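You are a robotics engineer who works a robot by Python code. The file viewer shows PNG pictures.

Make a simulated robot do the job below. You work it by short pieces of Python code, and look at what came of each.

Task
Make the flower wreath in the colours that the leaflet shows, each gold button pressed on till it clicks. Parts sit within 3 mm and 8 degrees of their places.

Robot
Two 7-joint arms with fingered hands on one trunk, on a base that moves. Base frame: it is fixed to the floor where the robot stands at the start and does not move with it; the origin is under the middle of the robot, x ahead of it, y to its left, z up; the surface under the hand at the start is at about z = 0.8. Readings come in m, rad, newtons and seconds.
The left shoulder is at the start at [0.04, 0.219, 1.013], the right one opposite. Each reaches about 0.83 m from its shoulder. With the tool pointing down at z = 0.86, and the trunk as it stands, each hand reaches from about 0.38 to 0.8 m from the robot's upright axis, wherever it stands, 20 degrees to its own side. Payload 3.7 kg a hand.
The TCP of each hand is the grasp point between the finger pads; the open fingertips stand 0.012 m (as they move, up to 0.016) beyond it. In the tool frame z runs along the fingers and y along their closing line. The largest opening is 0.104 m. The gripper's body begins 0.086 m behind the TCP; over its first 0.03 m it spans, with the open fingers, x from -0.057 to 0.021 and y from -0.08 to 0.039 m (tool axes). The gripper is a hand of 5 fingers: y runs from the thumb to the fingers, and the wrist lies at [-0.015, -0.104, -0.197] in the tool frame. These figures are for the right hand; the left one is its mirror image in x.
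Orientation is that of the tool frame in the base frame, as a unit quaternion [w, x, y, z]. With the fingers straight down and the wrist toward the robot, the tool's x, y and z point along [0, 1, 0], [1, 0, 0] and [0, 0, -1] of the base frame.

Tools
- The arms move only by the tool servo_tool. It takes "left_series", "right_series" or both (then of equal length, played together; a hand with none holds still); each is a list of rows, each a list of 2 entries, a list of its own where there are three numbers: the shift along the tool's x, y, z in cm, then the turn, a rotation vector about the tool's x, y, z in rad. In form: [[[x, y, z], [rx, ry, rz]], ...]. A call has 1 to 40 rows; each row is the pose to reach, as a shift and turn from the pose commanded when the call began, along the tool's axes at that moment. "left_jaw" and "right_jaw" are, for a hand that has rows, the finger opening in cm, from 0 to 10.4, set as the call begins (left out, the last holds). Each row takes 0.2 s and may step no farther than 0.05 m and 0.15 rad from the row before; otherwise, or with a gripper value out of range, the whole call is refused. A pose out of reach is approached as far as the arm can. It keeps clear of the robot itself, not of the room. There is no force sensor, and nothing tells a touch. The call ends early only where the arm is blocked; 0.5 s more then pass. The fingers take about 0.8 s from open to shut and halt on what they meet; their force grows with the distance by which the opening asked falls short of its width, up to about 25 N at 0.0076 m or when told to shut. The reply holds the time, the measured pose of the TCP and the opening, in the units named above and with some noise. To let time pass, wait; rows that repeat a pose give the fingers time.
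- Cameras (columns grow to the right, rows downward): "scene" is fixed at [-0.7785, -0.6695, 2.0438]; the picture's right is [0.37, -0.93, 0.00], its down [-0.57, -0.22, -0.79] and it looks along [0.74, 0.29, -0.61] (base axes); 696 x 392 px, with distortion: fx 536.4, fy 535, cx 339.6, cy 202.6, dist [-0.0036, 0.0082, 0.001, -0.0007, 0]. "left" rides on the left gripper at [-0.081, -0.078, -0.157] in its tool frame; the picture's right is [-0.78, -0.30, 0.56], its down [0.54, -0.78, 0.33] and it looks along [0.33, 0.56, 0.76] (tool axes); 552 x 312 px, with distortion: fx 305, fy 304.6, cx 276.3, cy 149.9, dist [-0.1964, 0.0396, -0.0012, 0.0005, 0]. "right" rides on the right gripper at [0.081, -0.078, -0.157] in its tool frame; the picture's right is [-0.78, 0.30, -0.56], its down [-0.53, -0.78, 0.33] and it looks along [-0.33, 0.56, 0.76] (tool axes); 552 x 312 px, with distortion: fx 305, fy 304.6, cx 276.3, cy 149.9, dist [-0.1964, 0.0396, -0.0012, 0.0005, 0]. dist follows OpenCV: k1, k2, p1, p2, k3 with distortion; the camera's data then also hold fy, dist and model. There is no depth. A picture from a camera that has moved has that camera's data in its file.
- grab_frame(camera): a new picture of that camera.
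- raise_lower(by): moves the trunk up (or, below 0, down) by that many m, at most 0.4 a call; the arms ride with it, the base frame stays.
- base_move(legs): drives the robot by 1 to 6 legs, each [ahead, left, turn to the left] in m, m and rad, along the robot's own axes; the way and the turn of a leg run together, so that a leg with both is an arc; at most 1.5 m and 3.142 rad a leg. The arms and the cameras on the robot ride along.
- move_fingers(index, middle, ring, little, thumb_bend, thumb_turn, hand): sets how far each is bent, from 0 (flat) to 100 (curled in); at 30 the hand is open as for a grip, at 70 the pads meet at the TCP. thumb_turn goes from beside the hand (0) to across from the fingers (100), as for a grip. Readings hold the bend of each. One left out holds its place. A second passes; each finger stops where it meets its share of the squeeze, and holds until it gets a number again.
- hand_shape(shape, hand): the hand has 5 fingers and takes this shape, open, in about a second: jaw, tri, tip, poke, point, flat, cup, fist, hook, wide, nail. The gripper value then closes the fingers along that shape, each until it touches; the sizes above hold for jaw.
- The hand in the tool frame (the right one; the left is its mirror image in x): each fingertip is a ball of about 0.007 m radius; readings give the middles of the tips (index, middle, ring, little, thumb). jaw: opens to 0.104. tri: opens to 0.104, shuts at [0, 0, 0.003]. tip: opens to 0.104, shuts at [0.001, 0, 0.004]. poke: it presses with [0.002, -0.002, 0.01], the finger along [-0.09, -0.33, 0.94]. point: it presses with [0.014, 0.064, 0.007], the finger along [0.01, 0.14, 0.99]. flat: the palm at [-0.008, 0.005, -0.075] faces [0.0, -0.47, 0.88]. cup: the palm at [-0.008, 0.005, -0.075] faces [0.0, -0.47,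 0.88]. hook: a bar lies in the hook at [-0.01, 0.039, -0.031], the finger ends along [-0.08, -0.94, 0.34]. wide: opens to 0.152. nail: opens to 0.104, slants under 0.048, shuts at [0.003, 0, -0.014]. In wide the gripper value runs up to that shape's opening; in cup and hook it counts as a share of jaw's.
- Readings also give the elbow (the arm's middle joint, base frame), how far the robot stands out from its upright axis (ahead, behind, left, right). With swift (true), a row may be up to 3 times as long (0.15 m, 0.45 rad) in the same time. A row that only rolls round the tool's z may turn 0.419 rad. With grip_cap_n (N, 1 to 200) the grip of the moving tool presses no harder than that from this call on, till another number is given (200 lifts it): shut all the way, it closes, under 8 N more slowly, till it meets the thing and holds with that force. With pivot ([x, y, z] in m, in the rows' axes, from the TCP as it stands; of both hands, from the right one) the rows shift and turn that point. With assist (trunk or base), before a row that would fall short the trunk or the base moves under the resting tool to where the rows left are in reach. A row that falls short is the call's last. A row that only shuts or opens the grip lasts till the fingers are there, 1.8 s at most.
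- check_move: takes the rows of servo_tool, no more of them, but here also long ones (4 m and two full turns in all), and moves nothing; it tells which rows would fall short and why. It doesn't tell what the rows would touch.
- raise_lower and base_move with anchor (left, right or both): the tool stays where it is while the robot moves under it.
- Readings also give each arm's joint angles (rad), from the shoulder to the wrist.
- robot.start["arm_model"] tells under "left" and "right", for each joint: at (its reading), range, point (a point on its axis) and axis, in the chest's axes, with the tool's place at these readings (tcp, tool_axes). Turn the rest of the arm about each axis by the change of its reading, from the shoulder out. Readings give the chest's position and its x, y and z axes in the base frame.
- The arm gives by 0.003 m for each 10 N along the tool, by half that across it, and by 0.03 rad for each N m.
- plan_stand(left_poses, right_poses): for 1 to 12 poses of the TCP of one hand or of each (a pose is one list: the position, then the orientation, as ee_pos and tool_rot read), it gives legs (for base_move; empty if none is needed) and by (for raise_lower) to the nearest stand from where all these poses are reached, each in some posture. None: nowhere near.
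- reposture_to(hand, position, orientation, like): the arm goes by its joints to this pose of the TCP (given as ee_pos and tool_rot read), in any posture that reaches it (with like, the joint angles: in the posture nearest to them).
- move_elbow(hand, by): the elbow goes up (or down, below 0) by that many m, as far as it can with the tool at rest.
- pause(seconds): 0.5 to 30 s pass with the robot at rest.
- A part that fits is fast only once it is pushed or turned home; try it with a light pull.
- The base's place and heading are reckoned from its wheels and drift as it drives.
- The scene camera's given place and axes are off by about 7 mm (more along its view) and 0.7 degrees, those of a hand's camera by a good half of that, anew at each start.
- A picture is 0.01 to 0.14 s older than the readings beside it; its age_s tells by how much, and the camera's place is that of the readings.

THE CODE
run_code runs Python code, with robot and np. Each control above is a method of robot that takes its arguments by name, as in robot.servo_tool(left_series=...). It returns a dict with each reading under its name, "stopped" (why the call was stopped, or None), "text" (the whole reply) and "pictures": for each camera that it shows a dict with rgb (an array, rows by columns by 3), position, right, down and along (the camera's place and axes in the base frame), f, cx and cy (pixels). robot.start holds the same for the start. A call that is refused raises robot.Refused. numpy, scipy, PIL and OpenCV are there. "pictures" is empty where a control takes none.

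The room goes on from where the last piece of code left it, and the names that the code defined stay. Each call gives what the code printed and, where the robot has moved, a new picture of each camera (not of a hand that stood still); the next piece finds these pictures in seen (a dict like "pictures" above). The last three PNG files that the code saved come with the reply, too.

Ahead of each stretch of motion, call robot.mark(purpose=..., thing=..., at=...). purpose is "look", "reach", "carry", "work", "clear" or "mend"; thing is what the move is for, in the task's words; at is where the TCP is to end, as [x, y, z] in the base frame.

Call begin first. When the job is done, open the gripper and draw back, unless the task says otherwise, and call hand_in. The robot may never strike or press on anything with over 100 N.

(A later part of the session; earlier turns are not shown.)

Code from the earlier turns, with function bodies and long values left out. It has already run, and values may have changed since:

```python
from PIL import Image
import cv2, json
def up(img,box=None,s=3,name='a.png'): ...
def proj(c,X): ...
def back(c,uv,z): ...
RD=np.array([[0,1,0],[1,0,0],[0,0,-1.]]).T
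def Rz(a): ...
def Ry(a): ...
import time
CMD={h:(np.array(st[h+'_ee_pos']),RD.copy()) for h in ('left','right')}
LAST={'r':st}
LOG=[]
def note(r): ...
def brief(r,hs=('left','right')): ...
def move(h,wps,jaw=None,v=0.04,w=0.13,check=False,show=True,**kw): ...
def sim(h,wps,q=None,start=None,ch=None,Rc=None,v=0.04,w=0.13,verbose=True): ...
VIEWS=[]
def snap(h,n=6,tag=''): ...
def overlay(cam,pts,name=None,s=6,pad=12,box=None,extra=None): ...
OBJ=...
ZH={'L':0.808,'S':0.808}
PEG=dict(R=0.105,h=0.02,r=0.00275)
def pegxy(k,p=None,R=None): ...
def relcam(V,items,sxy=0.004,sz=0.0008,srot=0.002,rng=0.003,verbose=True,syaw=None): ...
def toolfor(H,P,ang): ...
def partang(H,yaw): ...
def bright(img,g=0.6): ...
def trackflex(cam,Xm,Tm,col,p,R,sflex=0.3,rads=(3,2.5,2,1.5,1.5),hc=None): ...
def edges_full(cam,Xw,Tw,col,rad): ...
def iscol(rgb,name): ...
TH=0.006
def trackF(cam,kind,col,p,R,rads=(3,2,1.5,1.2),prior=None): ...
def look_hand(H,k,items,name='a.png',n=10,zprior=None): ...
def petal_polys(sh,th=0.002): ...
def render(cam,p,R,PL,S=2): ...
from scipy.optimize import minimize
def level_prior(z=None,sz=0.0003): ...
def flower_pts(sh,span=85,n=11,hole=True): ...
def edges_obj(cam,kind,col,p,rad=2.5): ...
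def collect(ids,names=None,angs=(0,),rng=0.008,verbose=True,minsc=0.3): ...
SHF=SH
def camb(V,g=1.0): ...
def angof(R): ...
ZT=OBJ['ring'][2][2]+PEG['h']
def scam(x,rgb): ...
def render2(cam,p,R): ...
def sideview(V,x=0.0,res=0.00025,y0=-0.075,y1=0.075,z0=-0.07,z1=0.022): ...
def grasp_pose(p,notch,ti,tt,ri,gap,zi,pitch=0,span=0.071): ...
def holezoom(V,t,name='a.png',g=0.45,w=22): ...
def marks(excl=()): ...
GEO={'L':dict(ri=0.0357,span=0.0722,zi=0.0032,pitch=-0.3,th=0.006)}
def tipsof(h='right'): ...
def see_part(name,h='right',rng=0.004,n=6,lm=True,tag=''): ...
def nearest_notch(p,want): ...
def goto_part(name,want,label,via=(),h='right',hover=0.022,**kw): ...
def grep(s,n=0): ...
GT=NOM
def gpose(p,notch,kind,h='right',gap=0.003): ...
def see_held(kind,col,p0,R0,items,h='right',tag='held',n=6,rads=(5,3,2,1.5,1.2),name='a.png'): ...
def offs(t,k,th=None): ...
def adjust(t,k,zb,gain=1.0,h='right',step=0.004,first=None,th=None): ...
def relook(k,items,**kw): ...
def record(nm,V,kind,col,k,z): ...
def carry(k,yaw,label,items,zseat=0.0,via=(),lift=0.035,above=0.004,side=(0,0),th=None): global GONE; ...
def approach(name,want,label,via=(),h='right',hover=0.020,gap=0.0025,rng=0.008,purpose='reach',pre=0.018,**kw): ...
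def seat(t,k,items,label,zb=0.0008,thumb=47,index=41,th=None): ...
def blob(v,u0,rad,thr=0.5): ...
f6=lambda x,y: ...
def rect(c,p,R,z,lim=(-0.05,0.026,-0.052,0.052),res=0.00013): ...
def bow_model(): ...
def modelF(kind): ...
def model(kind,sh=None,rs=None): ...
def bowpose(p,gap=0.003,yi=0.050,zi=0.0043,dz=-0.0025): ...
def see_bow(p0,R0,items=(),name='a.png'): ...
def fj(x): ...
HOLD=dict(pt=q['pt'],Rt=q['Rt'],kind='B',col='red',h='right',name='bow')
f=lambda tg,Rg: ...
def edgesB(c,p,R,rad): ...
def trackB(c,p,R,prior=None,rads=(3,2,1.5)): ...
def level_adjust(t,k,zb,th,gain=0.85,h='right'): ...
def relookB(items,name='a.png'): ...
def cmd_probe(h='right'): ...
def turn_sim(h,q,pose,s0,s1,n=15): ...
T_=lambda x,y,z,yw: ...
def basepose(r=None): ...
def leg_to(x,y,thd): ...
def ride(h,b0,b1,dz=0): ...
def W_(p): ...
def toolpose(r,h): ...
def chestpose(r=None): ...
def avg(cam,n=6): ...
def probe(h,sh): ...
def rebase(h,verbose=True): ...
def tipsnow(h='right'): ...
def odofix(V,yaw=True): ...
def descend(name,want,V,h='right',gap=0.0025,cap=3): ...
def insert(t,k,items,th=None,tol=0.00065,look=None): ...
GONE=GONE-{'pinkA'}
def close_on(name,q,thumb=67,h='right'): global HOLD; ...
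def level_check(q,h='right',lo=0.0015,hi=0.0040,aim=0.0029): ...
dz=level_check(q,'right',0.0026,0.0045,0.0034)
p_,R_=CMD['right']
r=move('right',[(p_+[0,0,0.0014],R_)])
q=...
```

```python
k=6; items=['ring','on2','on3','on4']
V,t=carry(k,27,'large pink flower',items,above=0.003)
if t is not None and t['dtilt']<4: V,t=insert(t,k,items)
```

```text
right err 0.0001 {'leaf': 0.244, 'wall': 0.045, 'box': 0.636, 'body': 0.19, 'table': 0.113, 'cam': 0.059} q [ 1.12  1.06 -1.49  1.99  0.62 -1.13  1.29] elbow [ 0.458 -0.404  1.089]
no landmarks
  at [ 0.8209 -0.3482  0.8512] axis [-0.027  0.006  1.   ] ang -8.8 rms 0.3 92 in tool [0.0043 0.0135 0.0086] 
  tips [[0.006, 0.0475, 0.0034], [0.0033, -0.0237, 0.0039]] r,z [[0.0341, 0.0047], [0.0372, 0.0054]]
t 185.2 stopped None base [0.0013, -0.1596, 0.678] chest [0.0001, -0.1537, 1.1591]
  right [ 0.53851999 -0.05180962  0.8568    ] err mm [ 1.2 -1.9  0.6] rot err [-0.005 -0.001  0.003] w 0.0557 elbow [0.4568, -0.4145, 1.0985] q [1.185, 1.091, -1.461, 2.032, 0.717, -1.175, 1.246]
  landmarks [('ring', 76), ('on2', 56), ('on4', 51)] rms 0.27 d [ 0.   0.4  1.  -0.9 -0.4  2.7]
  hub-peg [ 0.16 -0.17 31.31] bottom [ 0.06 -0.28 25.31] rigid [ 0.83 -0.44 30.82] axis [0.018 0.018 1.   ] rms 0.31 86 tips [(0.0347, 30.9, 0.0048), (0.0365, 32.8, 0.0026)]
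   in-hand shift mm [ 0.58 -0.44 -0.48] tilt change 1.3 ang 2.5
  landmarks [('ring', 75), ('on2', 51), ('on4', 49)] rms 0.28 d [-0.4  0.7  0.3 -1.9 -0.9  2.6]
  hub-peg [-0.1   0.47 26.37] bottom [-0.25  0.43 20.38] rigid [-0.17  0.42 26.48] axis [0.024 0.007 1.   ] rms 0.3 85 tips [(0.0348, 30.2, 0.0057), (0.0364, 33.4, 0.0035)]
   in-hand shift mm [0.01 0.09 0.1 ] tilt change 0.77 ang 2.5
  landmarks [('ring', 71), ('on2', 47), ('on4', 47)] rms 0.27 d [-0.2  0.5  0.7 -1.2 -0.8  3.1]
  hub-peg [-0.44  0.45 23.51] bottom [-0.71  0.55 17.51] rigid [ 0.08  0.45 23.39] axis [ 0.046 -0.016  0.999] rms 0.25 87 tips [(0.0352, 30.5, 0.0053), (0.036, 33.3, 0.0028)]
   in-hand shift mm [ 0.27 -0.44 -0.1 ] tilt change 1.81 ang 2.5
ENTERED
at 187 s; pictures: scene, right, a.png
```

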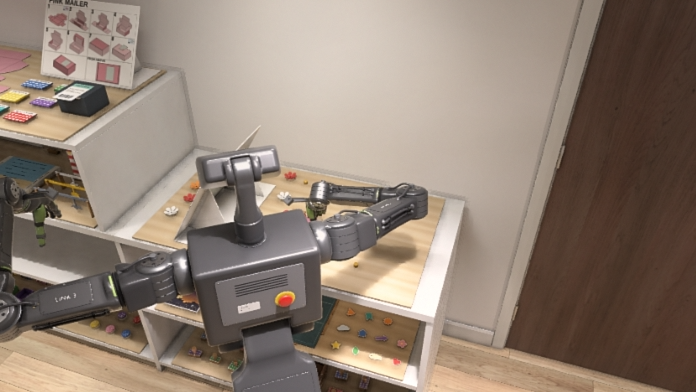

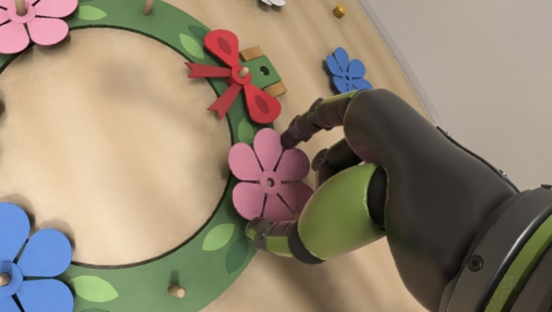

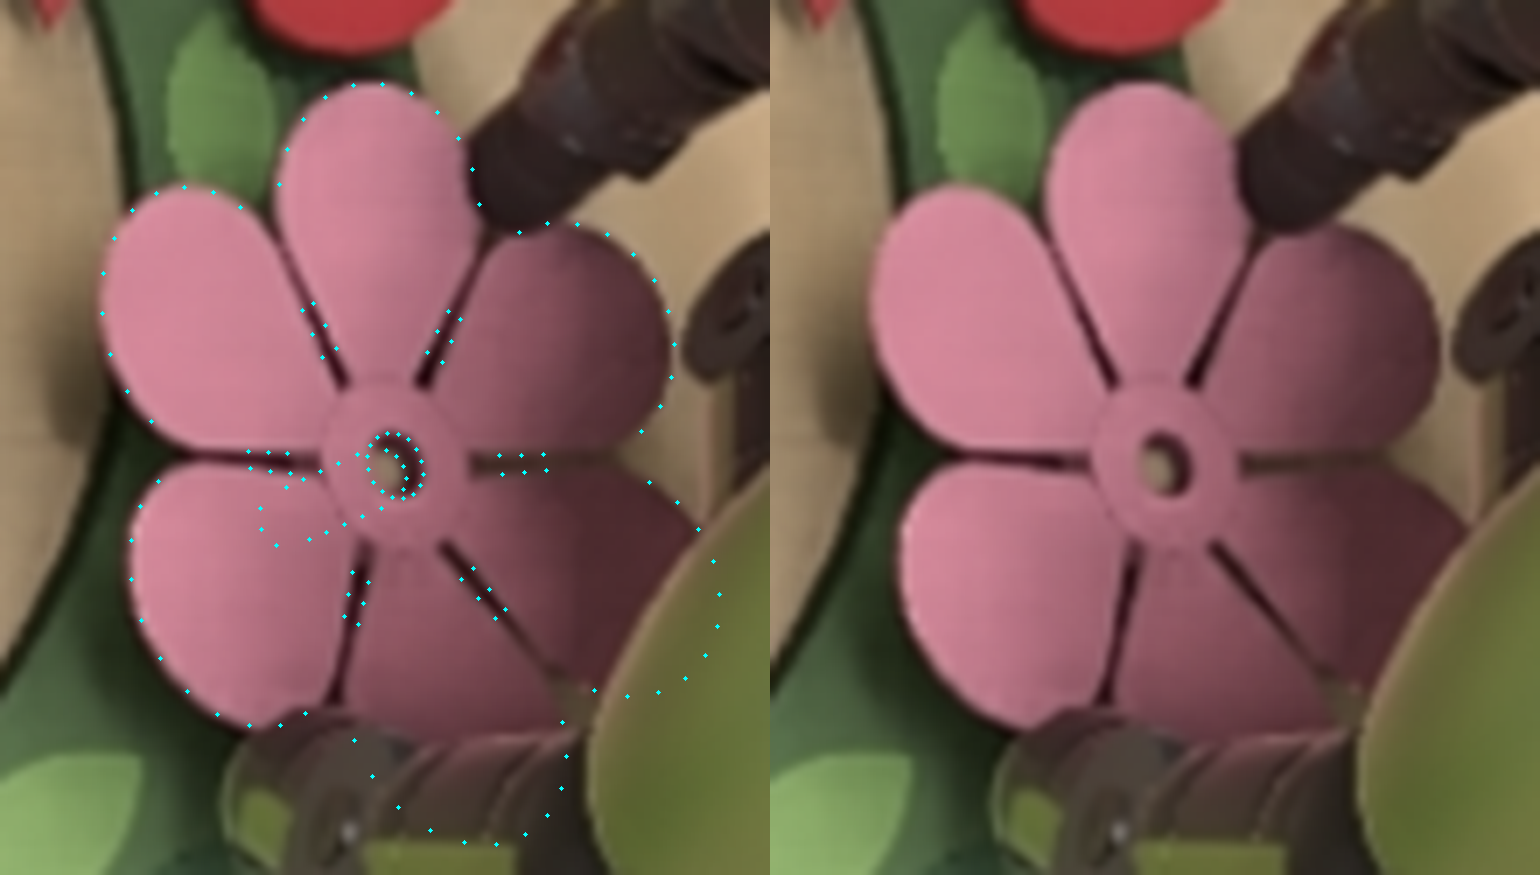

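```python
def seat(t,k,items,label,zb=0.001,thumb=46,index=41,th=None):
    H=HOLD; h=H['h']; pt,Rt=t['tool']; th=th or H.get('th',TH)
    rig=pt+Rt@H['pt']-th*(Rt@H['Rt'])[:,2]-pegxy(k); o=offs(t,k,th); p,R=CMD[h]
    r=move(h,[(p+np.r_[0.7*(o-rig)[:2],zb-o[2]],R,0.005)],show=False); V,t=relook(k,items,name='b.png')
    if t is None or t['dtilt']>8 or offs(t,k,th)[2]>zb+0.0035: print('NOT DOWN'); return V,None
    p_,R_=CMD[h]; robot.mark(purpose='clear',thing=label,at=(p_+R_[:,1]*0.005+[0,0,0.045]).tolist())
    r=note(robot.move_fingers(hand=h,index=index,thumb_bend=thumb,thumb_turn=100)); print('  open',r['time_s'],r[h+'_fingertips'][0],r[h+'_fingertips'][4])
    V,q=see_held(H['kind'],H['col'],t['p'],t['R'],items,h=h,name='b.png')
    if q is not None: print('  rel peg',((q['p']-pegxy(k))*1000).round(2))
    return V,q
def withdraw(k,items,nm,z,side=0.0055,rise=0.042):
    H=HOLD; h=H['h']; p_,R_=CMD[h]; y_=R_[:,1]
    r=move(h,[(p_+y_*0.001,R_),(p_+y_*0.003,R_),(p_+y_*side+[0,0,0.001],R_),(p_+y_*side+[0,0,0.014],R_,0.014),(p_+y_*side+[0,0,rise],R_,0.03)],grip_cap_n=200,show=False)
    V=snap(h,6,'placed%d'%k); relcam(V,items,verbose=False); record(nm,V,H['kind'],H['col'],k,z); up(V['rgb'],None,2,'c.png')
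    return V,abs((np.degrees(OBJ[nm][2][3])-2.2+30)%60-30)
V,q=seat(t,k,items,'large pink flower')
if q is not None: V,da=withdraw(k,items,'on6',OBJ['on3'][2][2])
```

```text
landmarks [('ring', 62), ('on2', 23), ('on4', 41)] rms 0.27 d [-0.5 -0.2  0.8 -0.7  0.2 -0.4]
  hub-peg [-0.58  0.86  8.81] bottom [-1.32  0.43  2.87] rigid [-1.8  -0.55  7.89] axis [0.123 0.072 0.99 ] rms 0.24 82 tips [(0.0306, 29.3, 0.0074), (0.0331, 31.0, -0.002)]
   in-hand shift mm [ 0.59  1.76 -0.94] tilt change 6.95 ang 2.6
  open 189.4 [0.006, 0.0455, 0.0036] [0.001, -0.0354, 0.0044]
  at [ 0.5462 -0.0383  0.8261] axis [0.119 0.074 0.99 ] ang 3.0 rms 0.34 91 in tool [0.0051 0.0145 0.0074] 
  tips [[0.0059, 0.0441, 0.0026], [0.0013, -0.0357, 0.0039]] r,z [[0.0287, 0.0084], [0.0504, -0.0028]]
  rel peg [-0.26  0.89  8.38]
  on6 [-0.64  0.33  6.69] 3.1 0.22 114
at 191 s; pictures: scene, right, b.png, c.png
```

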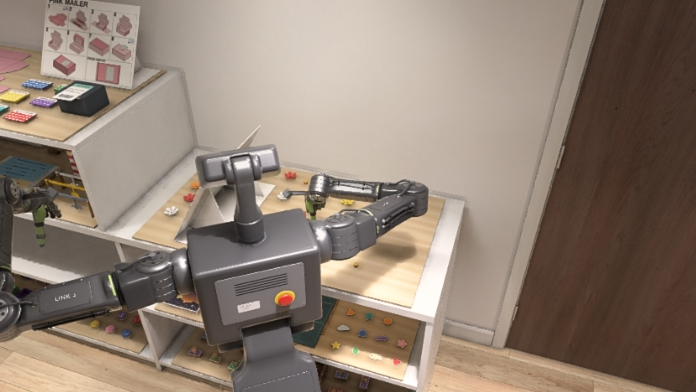

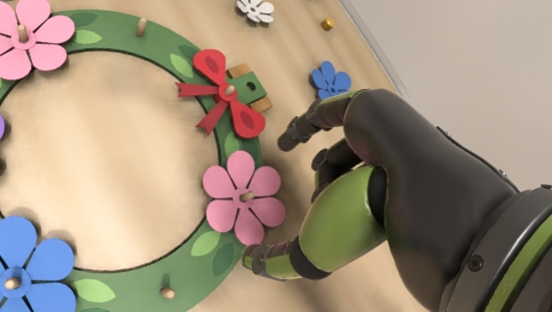

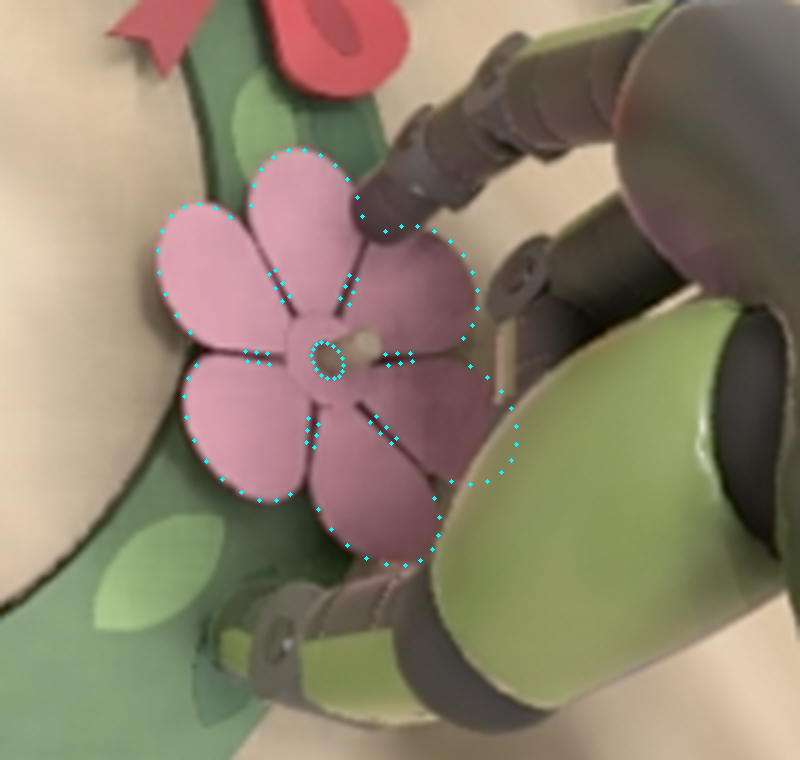

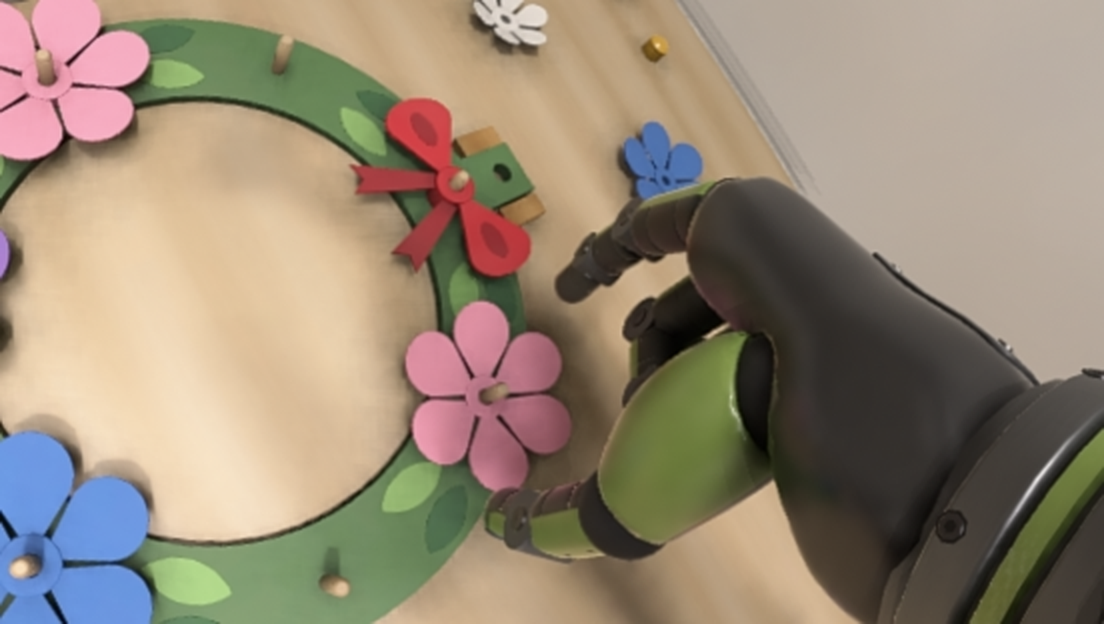

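```python
GEO['L'].update(zi=0.0034,pitch=-0.4,win=(0.0060,0.0079,0.0070))
def level_check(q,h='right',lo=0.006,hi=0.0079,aim=0.007):
    z=q['pt'][2]; print('  hub depth in the tool',round(z,4)); return 0.0 if lo<=z<=hi else aim-z
def descend(name,want,V,h='right',gap=0.0025,cap=3):
    kind,col,p=OBJ[name][:3]; tp5=tipsnow(h); tp=tp5[[0,4]]; g=GEO[kind]
    print('  tips',tp5[[0,1,4]].round(4).tolist())
    if tp[0,1]-tp[1,1]<g['span']+gap+0.0025 or tp5[1,2]>-0.03: print('FINGERS NOT READY'); return V,None
    GT[kind][0][1]=tp[0,1]
    tg,Rg=gpose(p,nearest_notch(p,want),kind,h,gap); c=camb(V); off=c['tool'][0]-V['T'][0]
    qf=trackF(c,kind,col,p[:3],Rz(np.degrees(p[3])),rads=(2,1.5,1.2),prior=level_prior())   # free depth: the flower as this camera sees it
    tg=tg+0.7*(qf['p']-p[:3]); tg[2]+=g['win'][2]-(Rg.T@(p[:3]+0.7*(qf['p']-p[:3])-tg))[2]; print('  free fit',((qf['p']-p[:3])*1000).round(1))
    r=move(h,[(tg-off+[0,0,0.004],Rg,0.009),(tg-off,Rg)],grip_cap_n=cap,show=False)
    V,q=see_held(kind,col,p[:3],Rz(np.degrees(p[3])),marks([name]),h=h,tag=name)
    for it in range(2):
        if q is None: return V,q
        dz=level_check(q,h,*g['win'])
        if not dz: return V,q
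        p_,R_=CMD[h]; r=move(h,[(p_+[0,0,np.sign(dz)*max(abs(dz),0.0013)],R_)],show=False)
        V,q=see_held(kind,col,q['p'],q['R'],marks([name]),h=h,tag=name)
    if level_check(q,h,*g['win']): print('HEIGHT OFF'); q['bad']=True
    return V,q
V,q=approach('blueA',42,'large blue flower',pre=0.028)
if q is not None and not q.get('bad'): V,q=close_on('blueA',q)
```

```text
right err 0.0001 {'leaf': 0.207, 'wall': 0.117, 'box': 0.593, 'body': 0.152, 'table': 0.105, 'cam': 0.059} q [ 1.23  0.72 -1.43  1.    1.11 -0.76  0.48] elbow [ 0.476 -0.296  1.083]
t 192.9 stopped None base [0.0013, -0.1596, 0.678] chest [-0.0003, -0.1536, 1.1619]
  right [0.73063646 0.00274094 0.8409    ] err mm [ 0.7 -1.  -1.3] rot err [ 0.002  0.    -0.005] w 0.0701 elbow [0.4773, -0.3104, 1.088] q [1.248, 0.752, -1.398, 1.065, 1.094, -0.808, 0.492]
   blueA [0.7332 0.0091 0.8149] 11.8 rms 0.2 113 d [-1.2  0.4 -0.2  0.  -2.1  1.3] tips [(0.0403, 28.2, 0.0223), (0.0453, 28.5, 0.0222)]
  tips [[0.0054, 0.0442, 0.0043], [-0.0104, -0.0081, -0.057], [-0.0003, -0.0408, 0.0027]]
  free fit [-0.1  0.   0.2]
  at [0.733  0.0091 0.8151] axis [ 0.001 -0.002  1.   ] ang 11.9 rms 0.21 103 in tool [0.0035 0.005  0.0069] 
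  tips [[0.006, 0.0451, 0.0043], [0.0001, -0.0399, 0.0027]] r,z [[0.0401, 0.0029], [0.0451, 0.0038]]
  hub depth in the tool 0.0069
  at [0.7379 0.0111 0.8153] axis [0.025 0.008 1.   ] ang 12.4 rms 0.3 96 in tool [0.0026 0.0104 0.0067] 
  tips [[0.0055, 0.0459, 0.0033], [-0.0021, -0.0266, 0.0028]] r,z [[0.0355, 0.0045], [0.0374, 0.0027]]
  span 0.0729
  at [0.7397 0.0121 0.8158] axis [0.044 0.038 0.998] ang 13.1 rms 0.28 95 in tool [0.0023 0.0124 0.0062] 
  tips [[0.0063, 0.0465, 0.0033], [-0.0031, -0.0236, 0.0029]] r,z [[0.034, 0.0051], [0.0366, 0.0009]]
  span 0.0707
at 196 s; pictures: scene, right, a.png
```

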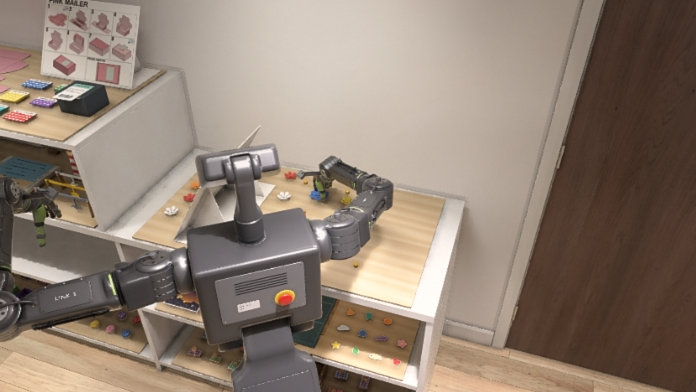

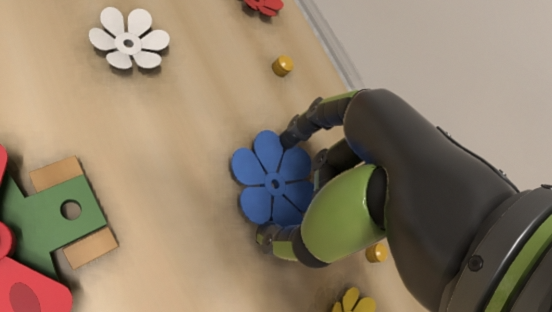

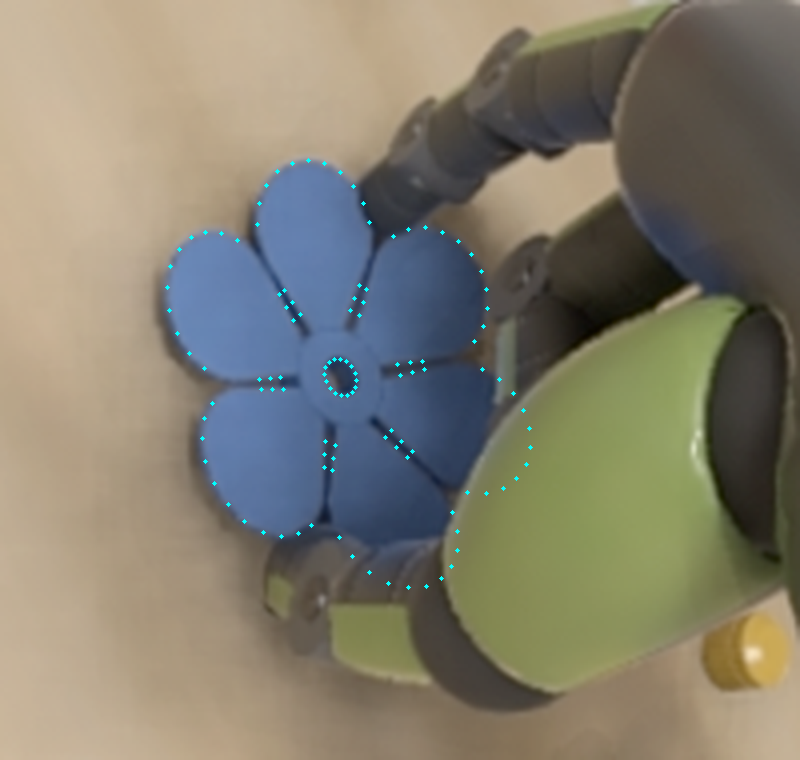

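```python
def carry(k,yaw,label,items,via=(),lift=0.035,above=0.003,side=(0,0),maxtilt=2.5):
    global GONE
    H=HOLD; h=H['h']; GONE=GONE|{H['name']}; th=H.get('th',TH)
    ang=partang(H,yaw); P=np.r_[pegxy(k)[:2],ZT+th+above]; tg,Rg=toolfor(H,P,ang); p_,R_=CMD[h]
    d=(tg-p_)*[1,1,0]; d/=np.linalg.norm(d)
    W0=[(p_+[0,0,0.012],R_,0.008),(p_+d*0.008+[0,0,lift],R_,0.025)]
    f=lambda tg,Rg:list(via)+[(tg-d*0.02+[side[0],side[1],0.02],Rg,0.045),(tg+[0,0,0.010],Rg,0.02),(tg,Rg,0.006)]
    qq,e,w=sim(h,W0+f(tg,Rg)+[(tg-[0,0,0.025],Rg)])
    if e>0.002 or w['leaf']<0.012 or w['box']<0.012: print('NOT MOVED'); return None,None
    robot.mark(purpose='carry',thing=label,at=tg.tolist())
    r=move(h,W0,show=False); pt,Rt=CMD[h]
    V,q=see_held(H['kind'],H['col'],pt+Rt@H['pt'],Rt@H['Rt'],marks(),h=h)
    if q is None: print('HOLD LOST'); return V,None
    dt=np.degrees(np.arccos(np.clip(q['Rt'][:,2]@H['Rt'][:,2],-1,1))); print('  tilt change',round(dt,1))
    if np.linalg.norm(q['pt']-H['pt'])>0.004 or q['R'][2,2]<0.994 or dt>maxtilt: print('HOLD CHANGED'); LAST['q']=q; return V,None
    H.update(pt=q['pt'],Rt=q['Rt']); tg,Rg=toolfor(H,P,ang)
    r=move(h,f(tg,Rg)); V,t=relook(k,items)
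    if t is not None: H.update(pt=t['pt'],Rt=t['Rt'])
    return V,t
k=1; items=['ring','on2','on3','on4','on6']
V,t=carry(k,27,'large blue flower',items,lift=0.03)
if t is not None and t['dtilt']<2.5: V,t=insert(t,k,items)
```

```text
right err 0.0001 {'leaf': 0.084, 'wall': 0.116, 'box': 0.464, 'body': 0.128, 'table': 0.106, 'cam': 0.059} q [ 1.22  0.52 -1.54  1.58  0.55 -1.29  1.47] elbow [ 0.465 -0.235  1.066]
  at [0.7319 0.0164 0.846 ] axis [0.033 0.027 0.999] ang 13.2 rms 0.32 94 in tool [0.0022 0.0125 0.0066] 
  tips [[0.006, 0.0469, 0.0033], [-0.0028, -0.024, 0.0039]] r,z [[0.0344, 0.0051], [0.037, 0.0008]]
  tilt change 0.8
t 199.4 stopped None base [0.0013, -0.1596, 0.678] chest [0.0003, -0.1518, 1.1614]
  right [0.5306487  0.11696471 0.8533    ] err mm [ 1.1 -0.3 -0. ] rot err [-0.004  0.001 -0.002] w 0.0522 elbow [0.4697, -0.2445, 1.0757] q [1.248, 0.534, -1.492, 1.609, 0.599, -1.349, 1.422]
  landmarks [('ring', 44), ('on2', 106), ('on6', 17)] rms 0.25 d [-0.6 -0.1 -0.4 -0.8 -1.3 -2.5]
lost
at 199 s; pictures: scene, right, a.png
```

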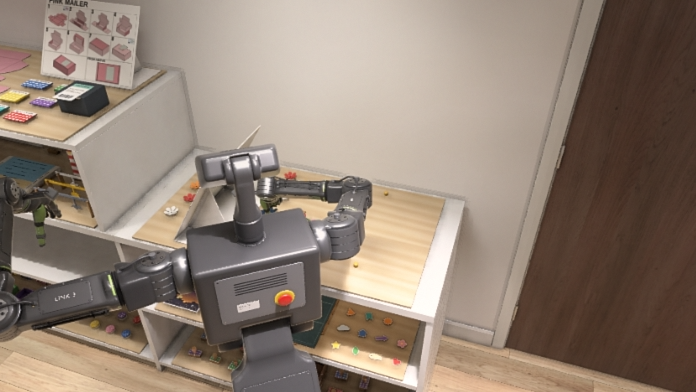

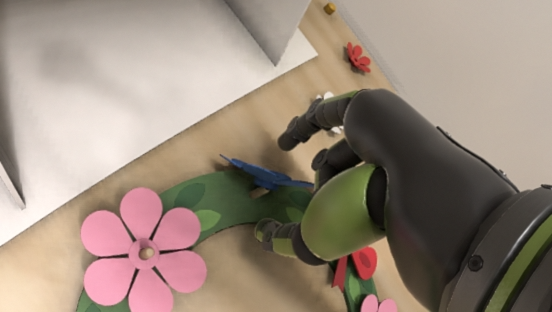

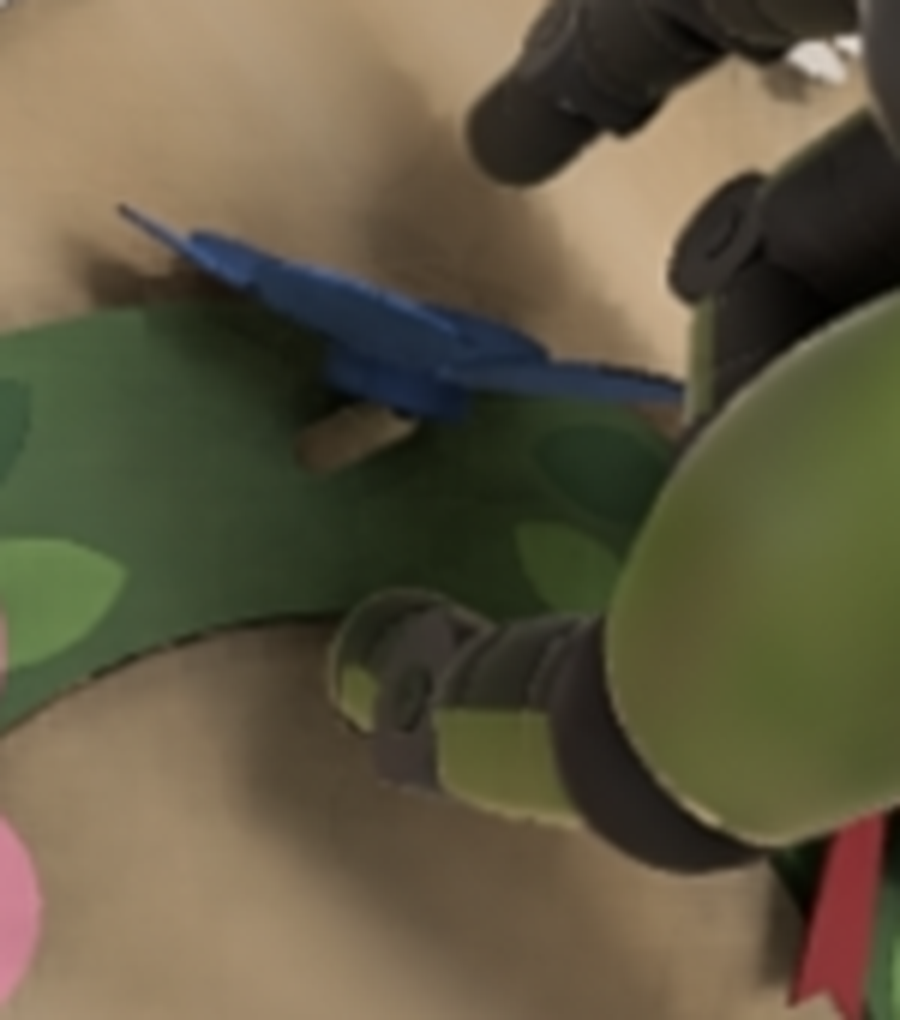

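```python
time.sleep(1.5)
V=snap('right',8,'blue fell'); relcam(V,items); print(tipsnow().round(4))
up(bright(V['rgb'],0.6),(190,100,370,270),6,'a.png'); sc=avg('scene',8); up(sc['rgb'],(235,165,345,235),10,'b.png')
```

```text
landmarks [('ring', 44), ('on2', 106), ('on6', 17)] rms 0.25 d [-0.6 -0.1 -0.4 -0.8 -1.3 -2.4]
[[ 0.006   0.0453  0.003 ]
 [-0.0095 -0.0075 -0.0579]
 [-0.0247 -0.0101 -0.063 ]
 [-0.0382 -0.0096 -0.0651]
 [-0.0022 -0.0216  0.0025]]
at 199 s; pictures: scene, a.png, b.png
```

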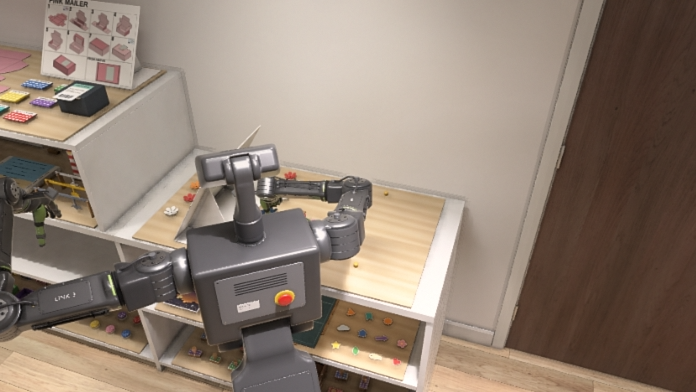

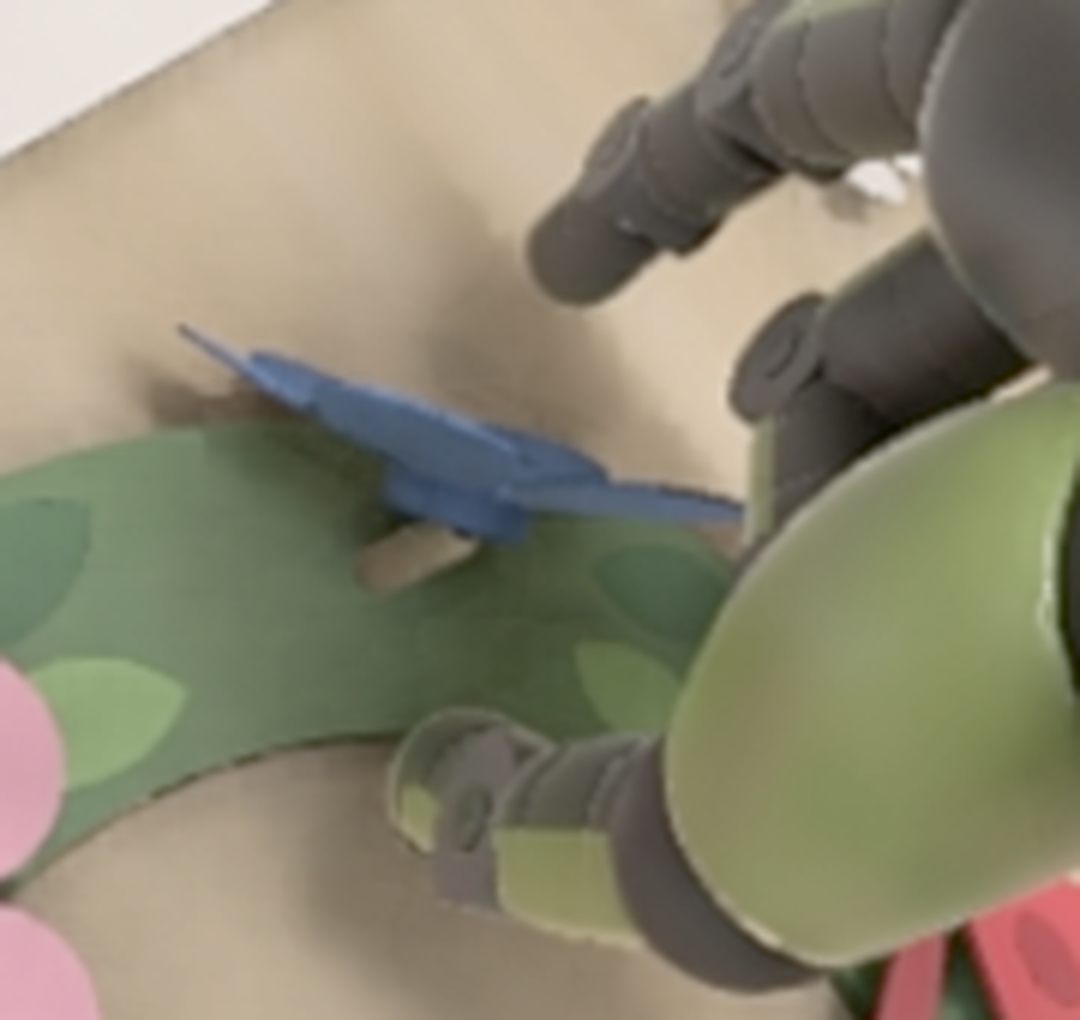

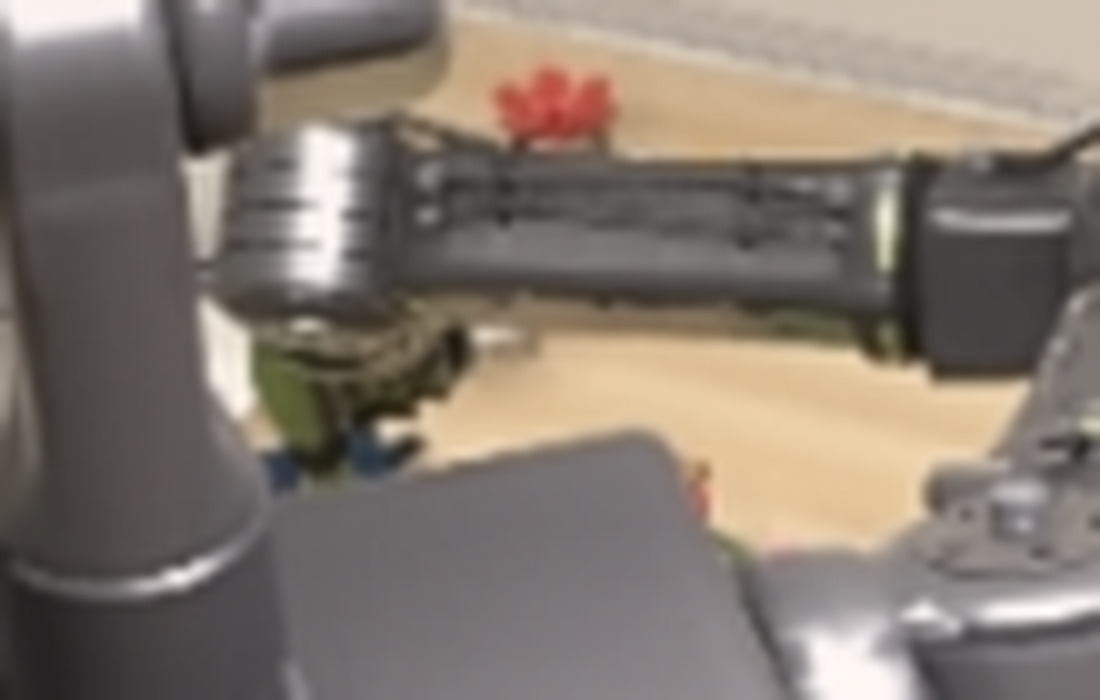

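```python
def petal_outline(kind):
    Lc,zc,al,rp,rh,w0=SHF[kind]; u=np.array([np.cos(al),0,np.sin(al)]); v=np.array([0,1,0.]); s0=(0.009-Lc)/np.cos(al)
    B=np.array([s0,w0]); a0=np.arctan2(B[1],B[0])-np.arccos(rp/np.linalg.norm(B)); a=np.linspace(-a0,a0,17)
    P2=np.vstack([[s0,-w0],rp*np.c_[np.cos(a),np.sin(a)],[s0,w0]]); return np.array([Lc,0,zc])+P2[:,:1]*u+P2[:,1:]*v
def fl_parts(kind,th=0.006,tk=0.0013):
    o=petal_outline(kind); b=np.linspace(0,2*np.pi,20,endpoint=False); C=np.c_[np.cos(b),np.sin(b),0*b]*0.009
    return [np.vstack([o,o-[0,0,tk]])@Rz(60*k).T for k in range(6)]+[np.vstack([C,C-[0,0,th]])]
def sil(cam,parts,p,R,box,s=4):
    im=np.zeros(((box[3]-box[1])*s,(box[2]-box[0])*s),np.uint8)
    for X in parts:
        uv=(proj(cam,X@R.T+p)-[box[0],box[1]]+0.5)*s-0.5; cv2.fillConvexPoly(im,cv2.convexHull((uv*16).astype(np.int32)),255,cv2.LINE_AA,4)
    return im/255.
c=camb(V); box=(210,140,312,200); s_=4
big=np.array(Image.fromarray(V['rgb']).crop(box).resize(((box[2]-box[0])*s_,(box[3]-box[1])*s_),Image.BICUBIC)).astype(float)
msk=np.clip(((big[...,2]-big[...,0])/(big.sum(-1)+20)-0.02)/0.12,0,1); PL_=fl_parts('L'); allP=np.vstack(PL_)
def poseof(x): return np.array(x[:3])/1000+pegxy(1),Rz(x[3])@Ry(x[4])@Rz(x[5])
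def costf(x):
    p,R=poseof(x); return ((sil(c,PL_,p,R,box)-msk)**2).sum()/16+(((allP@R.T+p)[:,2].min()-0.8089)/0.0004)**2
res=[]
for az in (30,45):
    for tl in (50,62):
        for sp in (30,15,45,0):
            p0=back(c,np.array([265.,177.]),0.836); s=minimize(costf,np.r_[(p0-pegxy(1))*1000,az,tl,sp],method='Powell',options=dict(xtol=0.05,ftol=1e-3,maxfev=1500)); res.append((s.fun,s.x))
res.sort(key=lambda a:a[0]); 
for f_,x in res[:5]: print(round(f_,1),x.round(1))
p1,R1=poseof(res[0][1]); print('hub',p1.round(4),'peg top in flower frame',((pegxy(1)+[0,0,PEG['h']]-p1)@R1*1000).round(1),'down dir',(R1.T@[0,0,-1]).round(2))
im=big.astype(np.uint8).copy(); e=cv2.Canny((sil(c,PL_,p1,R1,box)*255).astype(np.uint8),50,100)>0; im=bright(im,0.6); im[e]=(255,255,0); up(im,None,3,'a.png')
```

```text
125.1 [ 6.2  3.9 19.4 42.3 61.3 80.5]
125.7 [ 5.8  4.  19.9 42.6 61.6 19.6]
126.1 [ 6.   4.1 19.3 42.1 61.2 19.5]
126.1 [ 5.4  4.2 20.2 42.3 61.5 19.8]
126.8 [ 5.8  4.  19.9 42.4 61.6 22.2]
hub [0.5463 0.1286 0.8372] peg top in flower frame [ 0.5  4.6 -5.7] down dir [ 0.14 -0.87 -0.48]
at 199 s; pictures: a.png
```

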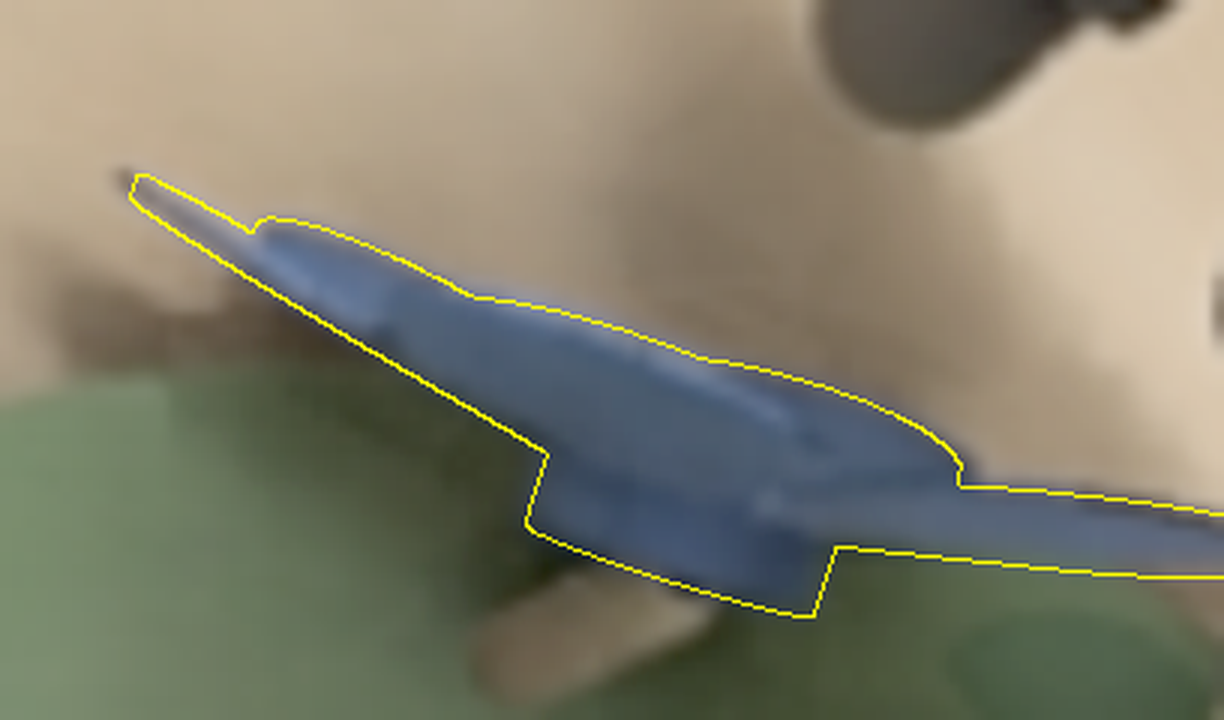

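```python
xm=np.mean([x*[1,1,1,1,1,0]+[0,0,0,0,0,x[5]%60] for f_,x in res[:5]],0); p1,R1=poseof(xm); print(xm.round(1))
Lc,zc,al=SHF['L'][:3]; cs_=[(p1+R1@Rz(60*j)@[Lc+0.001,0,zc-0.0004],R1@Rz(60*j)@[-np.sin(al),0,np.cos(al)]) for j in range(6)]
pc_,n_=max(cs_,key=lambda a:a[0][2]); az=np.degrees(np.arctan2(n_[1],n_[0])); el=np.degrees(np.arcsin(n_[2])); print(pc_.round(4),az,el)
Rg=Rz(az)@Ry(-el)@RD; tg=pc_-Rg@[0.001,0,0.004]
sim('right',[(tg,Rg)]); ck=move('right',[(tg,Rg)],check=True)
Rl=Rz(az)@Ry(-32)@RD; Hm=dict(pt=Rg.T@(p1-tg),Rt=Rg.T@R1); low=(allP@(Rl@Hm['Rt']).T+Rl@Hm['pt']); j=low[:,2].argmin()
tl=np.array([0.735,-0.005,0.8089+0.002])-low[j]; print(tl,(Rl@Hm['Rt'])[:,2])
sim('right',[(tg,Rg),(tg+[0.004,0.004,0.05],Rg),(tl+[0,0,0.06],Rl),(tl,Rl)]); move('right',[(tg,Rg),(tg+[0.004,0.004,0.05],Rg),(tl+[0,0,0.06],Rl),(tl,Rl)],check=True);
```

```text
[ 5.8  4.  19.7 42.3 61.4 20.3]
[0.5457 0.116  0.8613] 47.25019557106557 15.576128555831817
right err 0.0 {'leaf': 0.102, 'wall': 0.305, 'box': 0.479, 'body': 0.136, 'table': 0.124, 'cam': 0.059} q [ 1.22  0.73 -1.54  1.74  0.41 -0.94  1.25] elbow [ 0.475 -0.297  1.078]
4 rows; every row is in reach
right fingertips at the last pose, as now bent (base frame): [[0.572, 0.145, 0.873], [0.539, 0.085, 0.918], [0.547, 0.072, 0.923], [0.556, 0.063, 0.925], [0.535, 0.093, 0.856]]
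[ 0.7131387  -0.04969363  0.85599443] [0.53328724 0.46603138 0.7059883 ]
right err 0.0001 {'leaf': 0.102, 'wall': 0.153, 'box': 0.479, 'body': 0.136, 'table': 0.078, 'cam': 0.059} q [ 0.84  1.12 -1.2   1.49 -0.02 -0.21  1.38] elbow [ 0.438 -0.431  1.065]
14 rows; every row is in reach
right fingertips at the last pose, as now bent (base frame): [[0.736, -0.023, 0.876], [0.696, -0.09, 0.9], [0.703, -0.104, 0.904], [0.712, -0.113, 0.906], [0.704, -0.07, 0.842]]
at 199 s; pictures: scene
```

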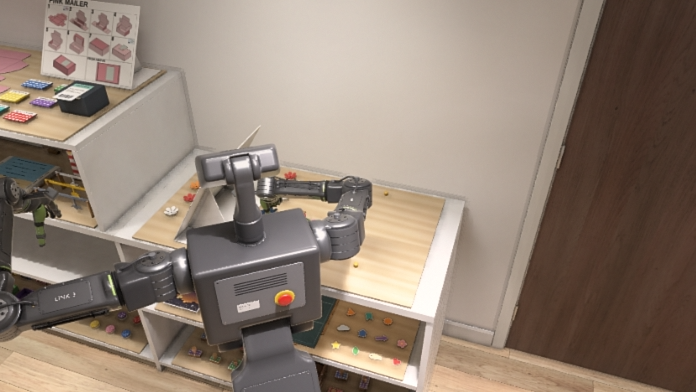

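```python
robot.mark(purpose='mend',thing='large blue flower',at=tg.tolist())
r=note(robot.hand_shape(shape='tip',hand='right')); print(r['time_s'],r['right_fingertips'][0],r['right_fingertips'][4])
r=move('right',[(tg,Rg,0.004)],jaw=3.4,grip_cap_n=200); print(r['right_fingertips'][0],r['right_fingertips'][4])
V=snap('right',8,'petal pinch'); relcam(V,items); c=camb(V)
pt,Rt=c['tool']; overlay(camb(V,0.6),np.vstack([np.vstack([X[:19] for X in PL_[:6]])@R1.T+p1,tipsnow()[[0,4]]@Rt.T+pt]),'a.png',6,box=(210,100,370,270))
```

```text
200.3 [-0.0001, 0.0578, 0.0026] [-0.0007, -0.0583, 0.0019]
t 202.0 stopped None base [0.0013, -0.1596, 0.678] chest [0.0013, -0.1525, 1.1619]
  right [0.54555776 0.11431515 0.8667    ] err mm [-0.2 -0.2  1.6] rot err [-0.    -0.001 -0.001] w 0.036 elbow [0.4785, -0.3023, 1.0769] q [1.236, 0.728, -1.55, 1.745, 0.417, -0.948, 1.255]
[0.0, 0.023, 0.0041] [-0.0005, -0.0236, 0.0023]
  landmarks [('ring', 39), ('on2', 114)] rms 0.23 d [-0.1 -0.5 -0.9 -0.6 -0.  -1.8]
at 202 s; pictures: scene, right, a.png
```

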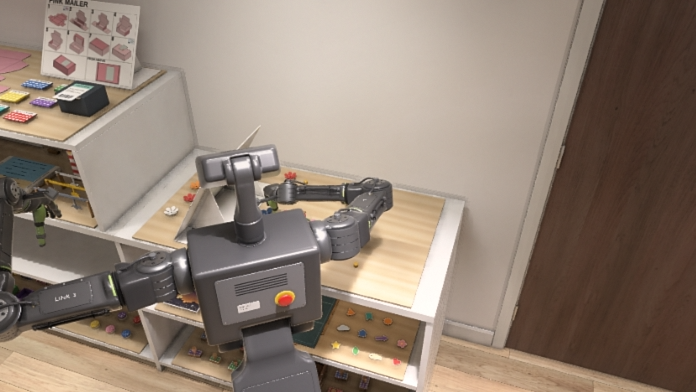

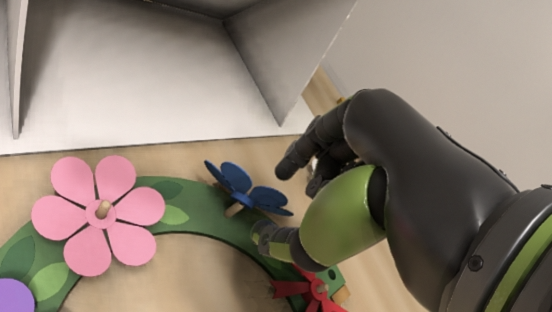

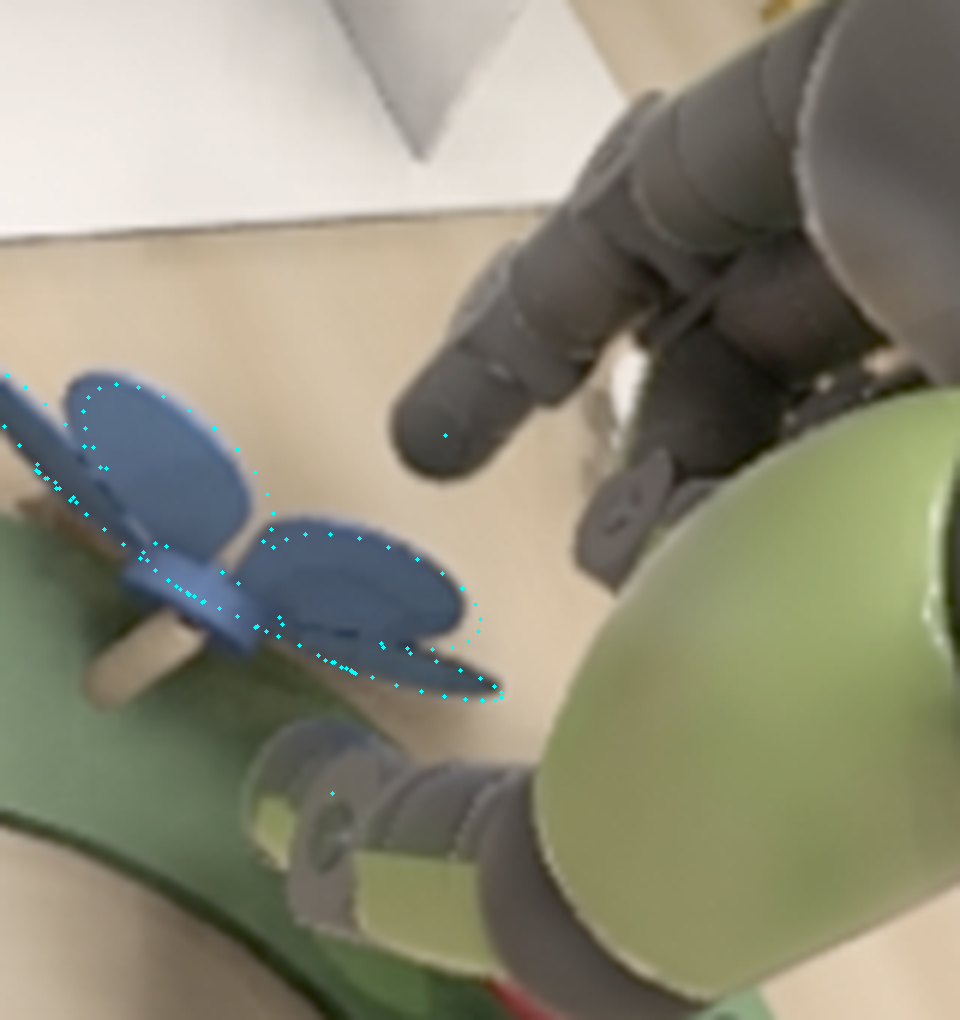

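```python
def bluemask(V,box,s=4):
    big=np.array(Image.fromarray(V['rgb']).crop(box).resize(((box[2]-box[0])*s,(box[3]-box[1])*s),Image.BICUBIC)).astype(float)
    return np.clip(((big[...,2]-big[...,0])/(big.sum(-1)+20)-0.02)/0.12,0,1)
Va=[v for v in VIEWS if v['tag']=='blue fell'][-1]; D_=[(camb(Va),(210,140,312,200)),(camb(V),(195,150,300,222))]; Mk=[bluemask(Va,D_[0][1]),bluemask(V,D_[1][1])]
def cost2(x):
    p,R=poseof(x); return sum(((sil(c_,PL_,p,R,b_)-m_)**2).sum()/16 for (c_,b_),m_ in zip(D_,Mk))
s=minimize(cost2,xm,method='Powell',options=dict(xtol=0.03,ftol=1e-4,maxfev=2500)); print(s.fun,s.x.round(1)); p1,R1=poseof(s.x); print('lowest',(allP@R1.T+p1)[:,2].min())
cs_=[(p1+R1@Rz(60*j)@[Lc+0.001,0,zc-0.0004],R1@Rz(60*j)@[-np.sin(al),0,np.cos(al)]) for j in range(6)]; pc_,n_=max(cs_,key=lambda a:a[0][2])
pt,Rt=camb(V)['tool']; e_=Rt.T@(pc_-pt); print('petal centre in tool',e_.round(4),'normal',(Rt.T@n_).round(2))
if abs(e_[0]-0.001)<0.004 and abs(e_[1])<0.003 and abs(e_[2]-0.004)<0.005:
    p_,R_=CMD['right']; tg=p_+R_@np.array([e_[0]-0.001,e_[1],e_[2]-0.004])
    r=move('right',[(tg,R_),(tg,R_)],jaw=1.0,show=False); print(r['right_fingertips'][0],r['right_fingertips'][4])
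    r=move('right',[(tg,R_)],jaw=0,grip_cap_n=6,show=False); print(r['time_s'],r['right_fingertips'][0],r['right_fingertips'][4],r['right_gripper_width'])
    V=snap('right',8,'petal pinched'); relcam(V,items); up(bright(V['rgb'],0.6),(190,110,350,270),6,'a.png')
```

```text
423.47195514878274 [ 5.7  5.  19.9 42.7 60.1 16.5]
lowest 0.8085523943482191
petal centre in tool [0.0035 0.0003 0.0038] normal [-0.01  1.   -0.02]
[0.002, 0.0051, 0.0003] [0.0018, -0.0069, -0.0005]
203.8 [0.0018, 0.0048, 0.0023] [0.0004, -0.0074, 0.0012] 0.0078
  landmarks [('ring', 52), ('on2', 113)] rms 0.25 d [-0.5  0.5  0.1 -0.6  0.3 -3.1]
at 204 s; pictures: scene, right, a.png
```

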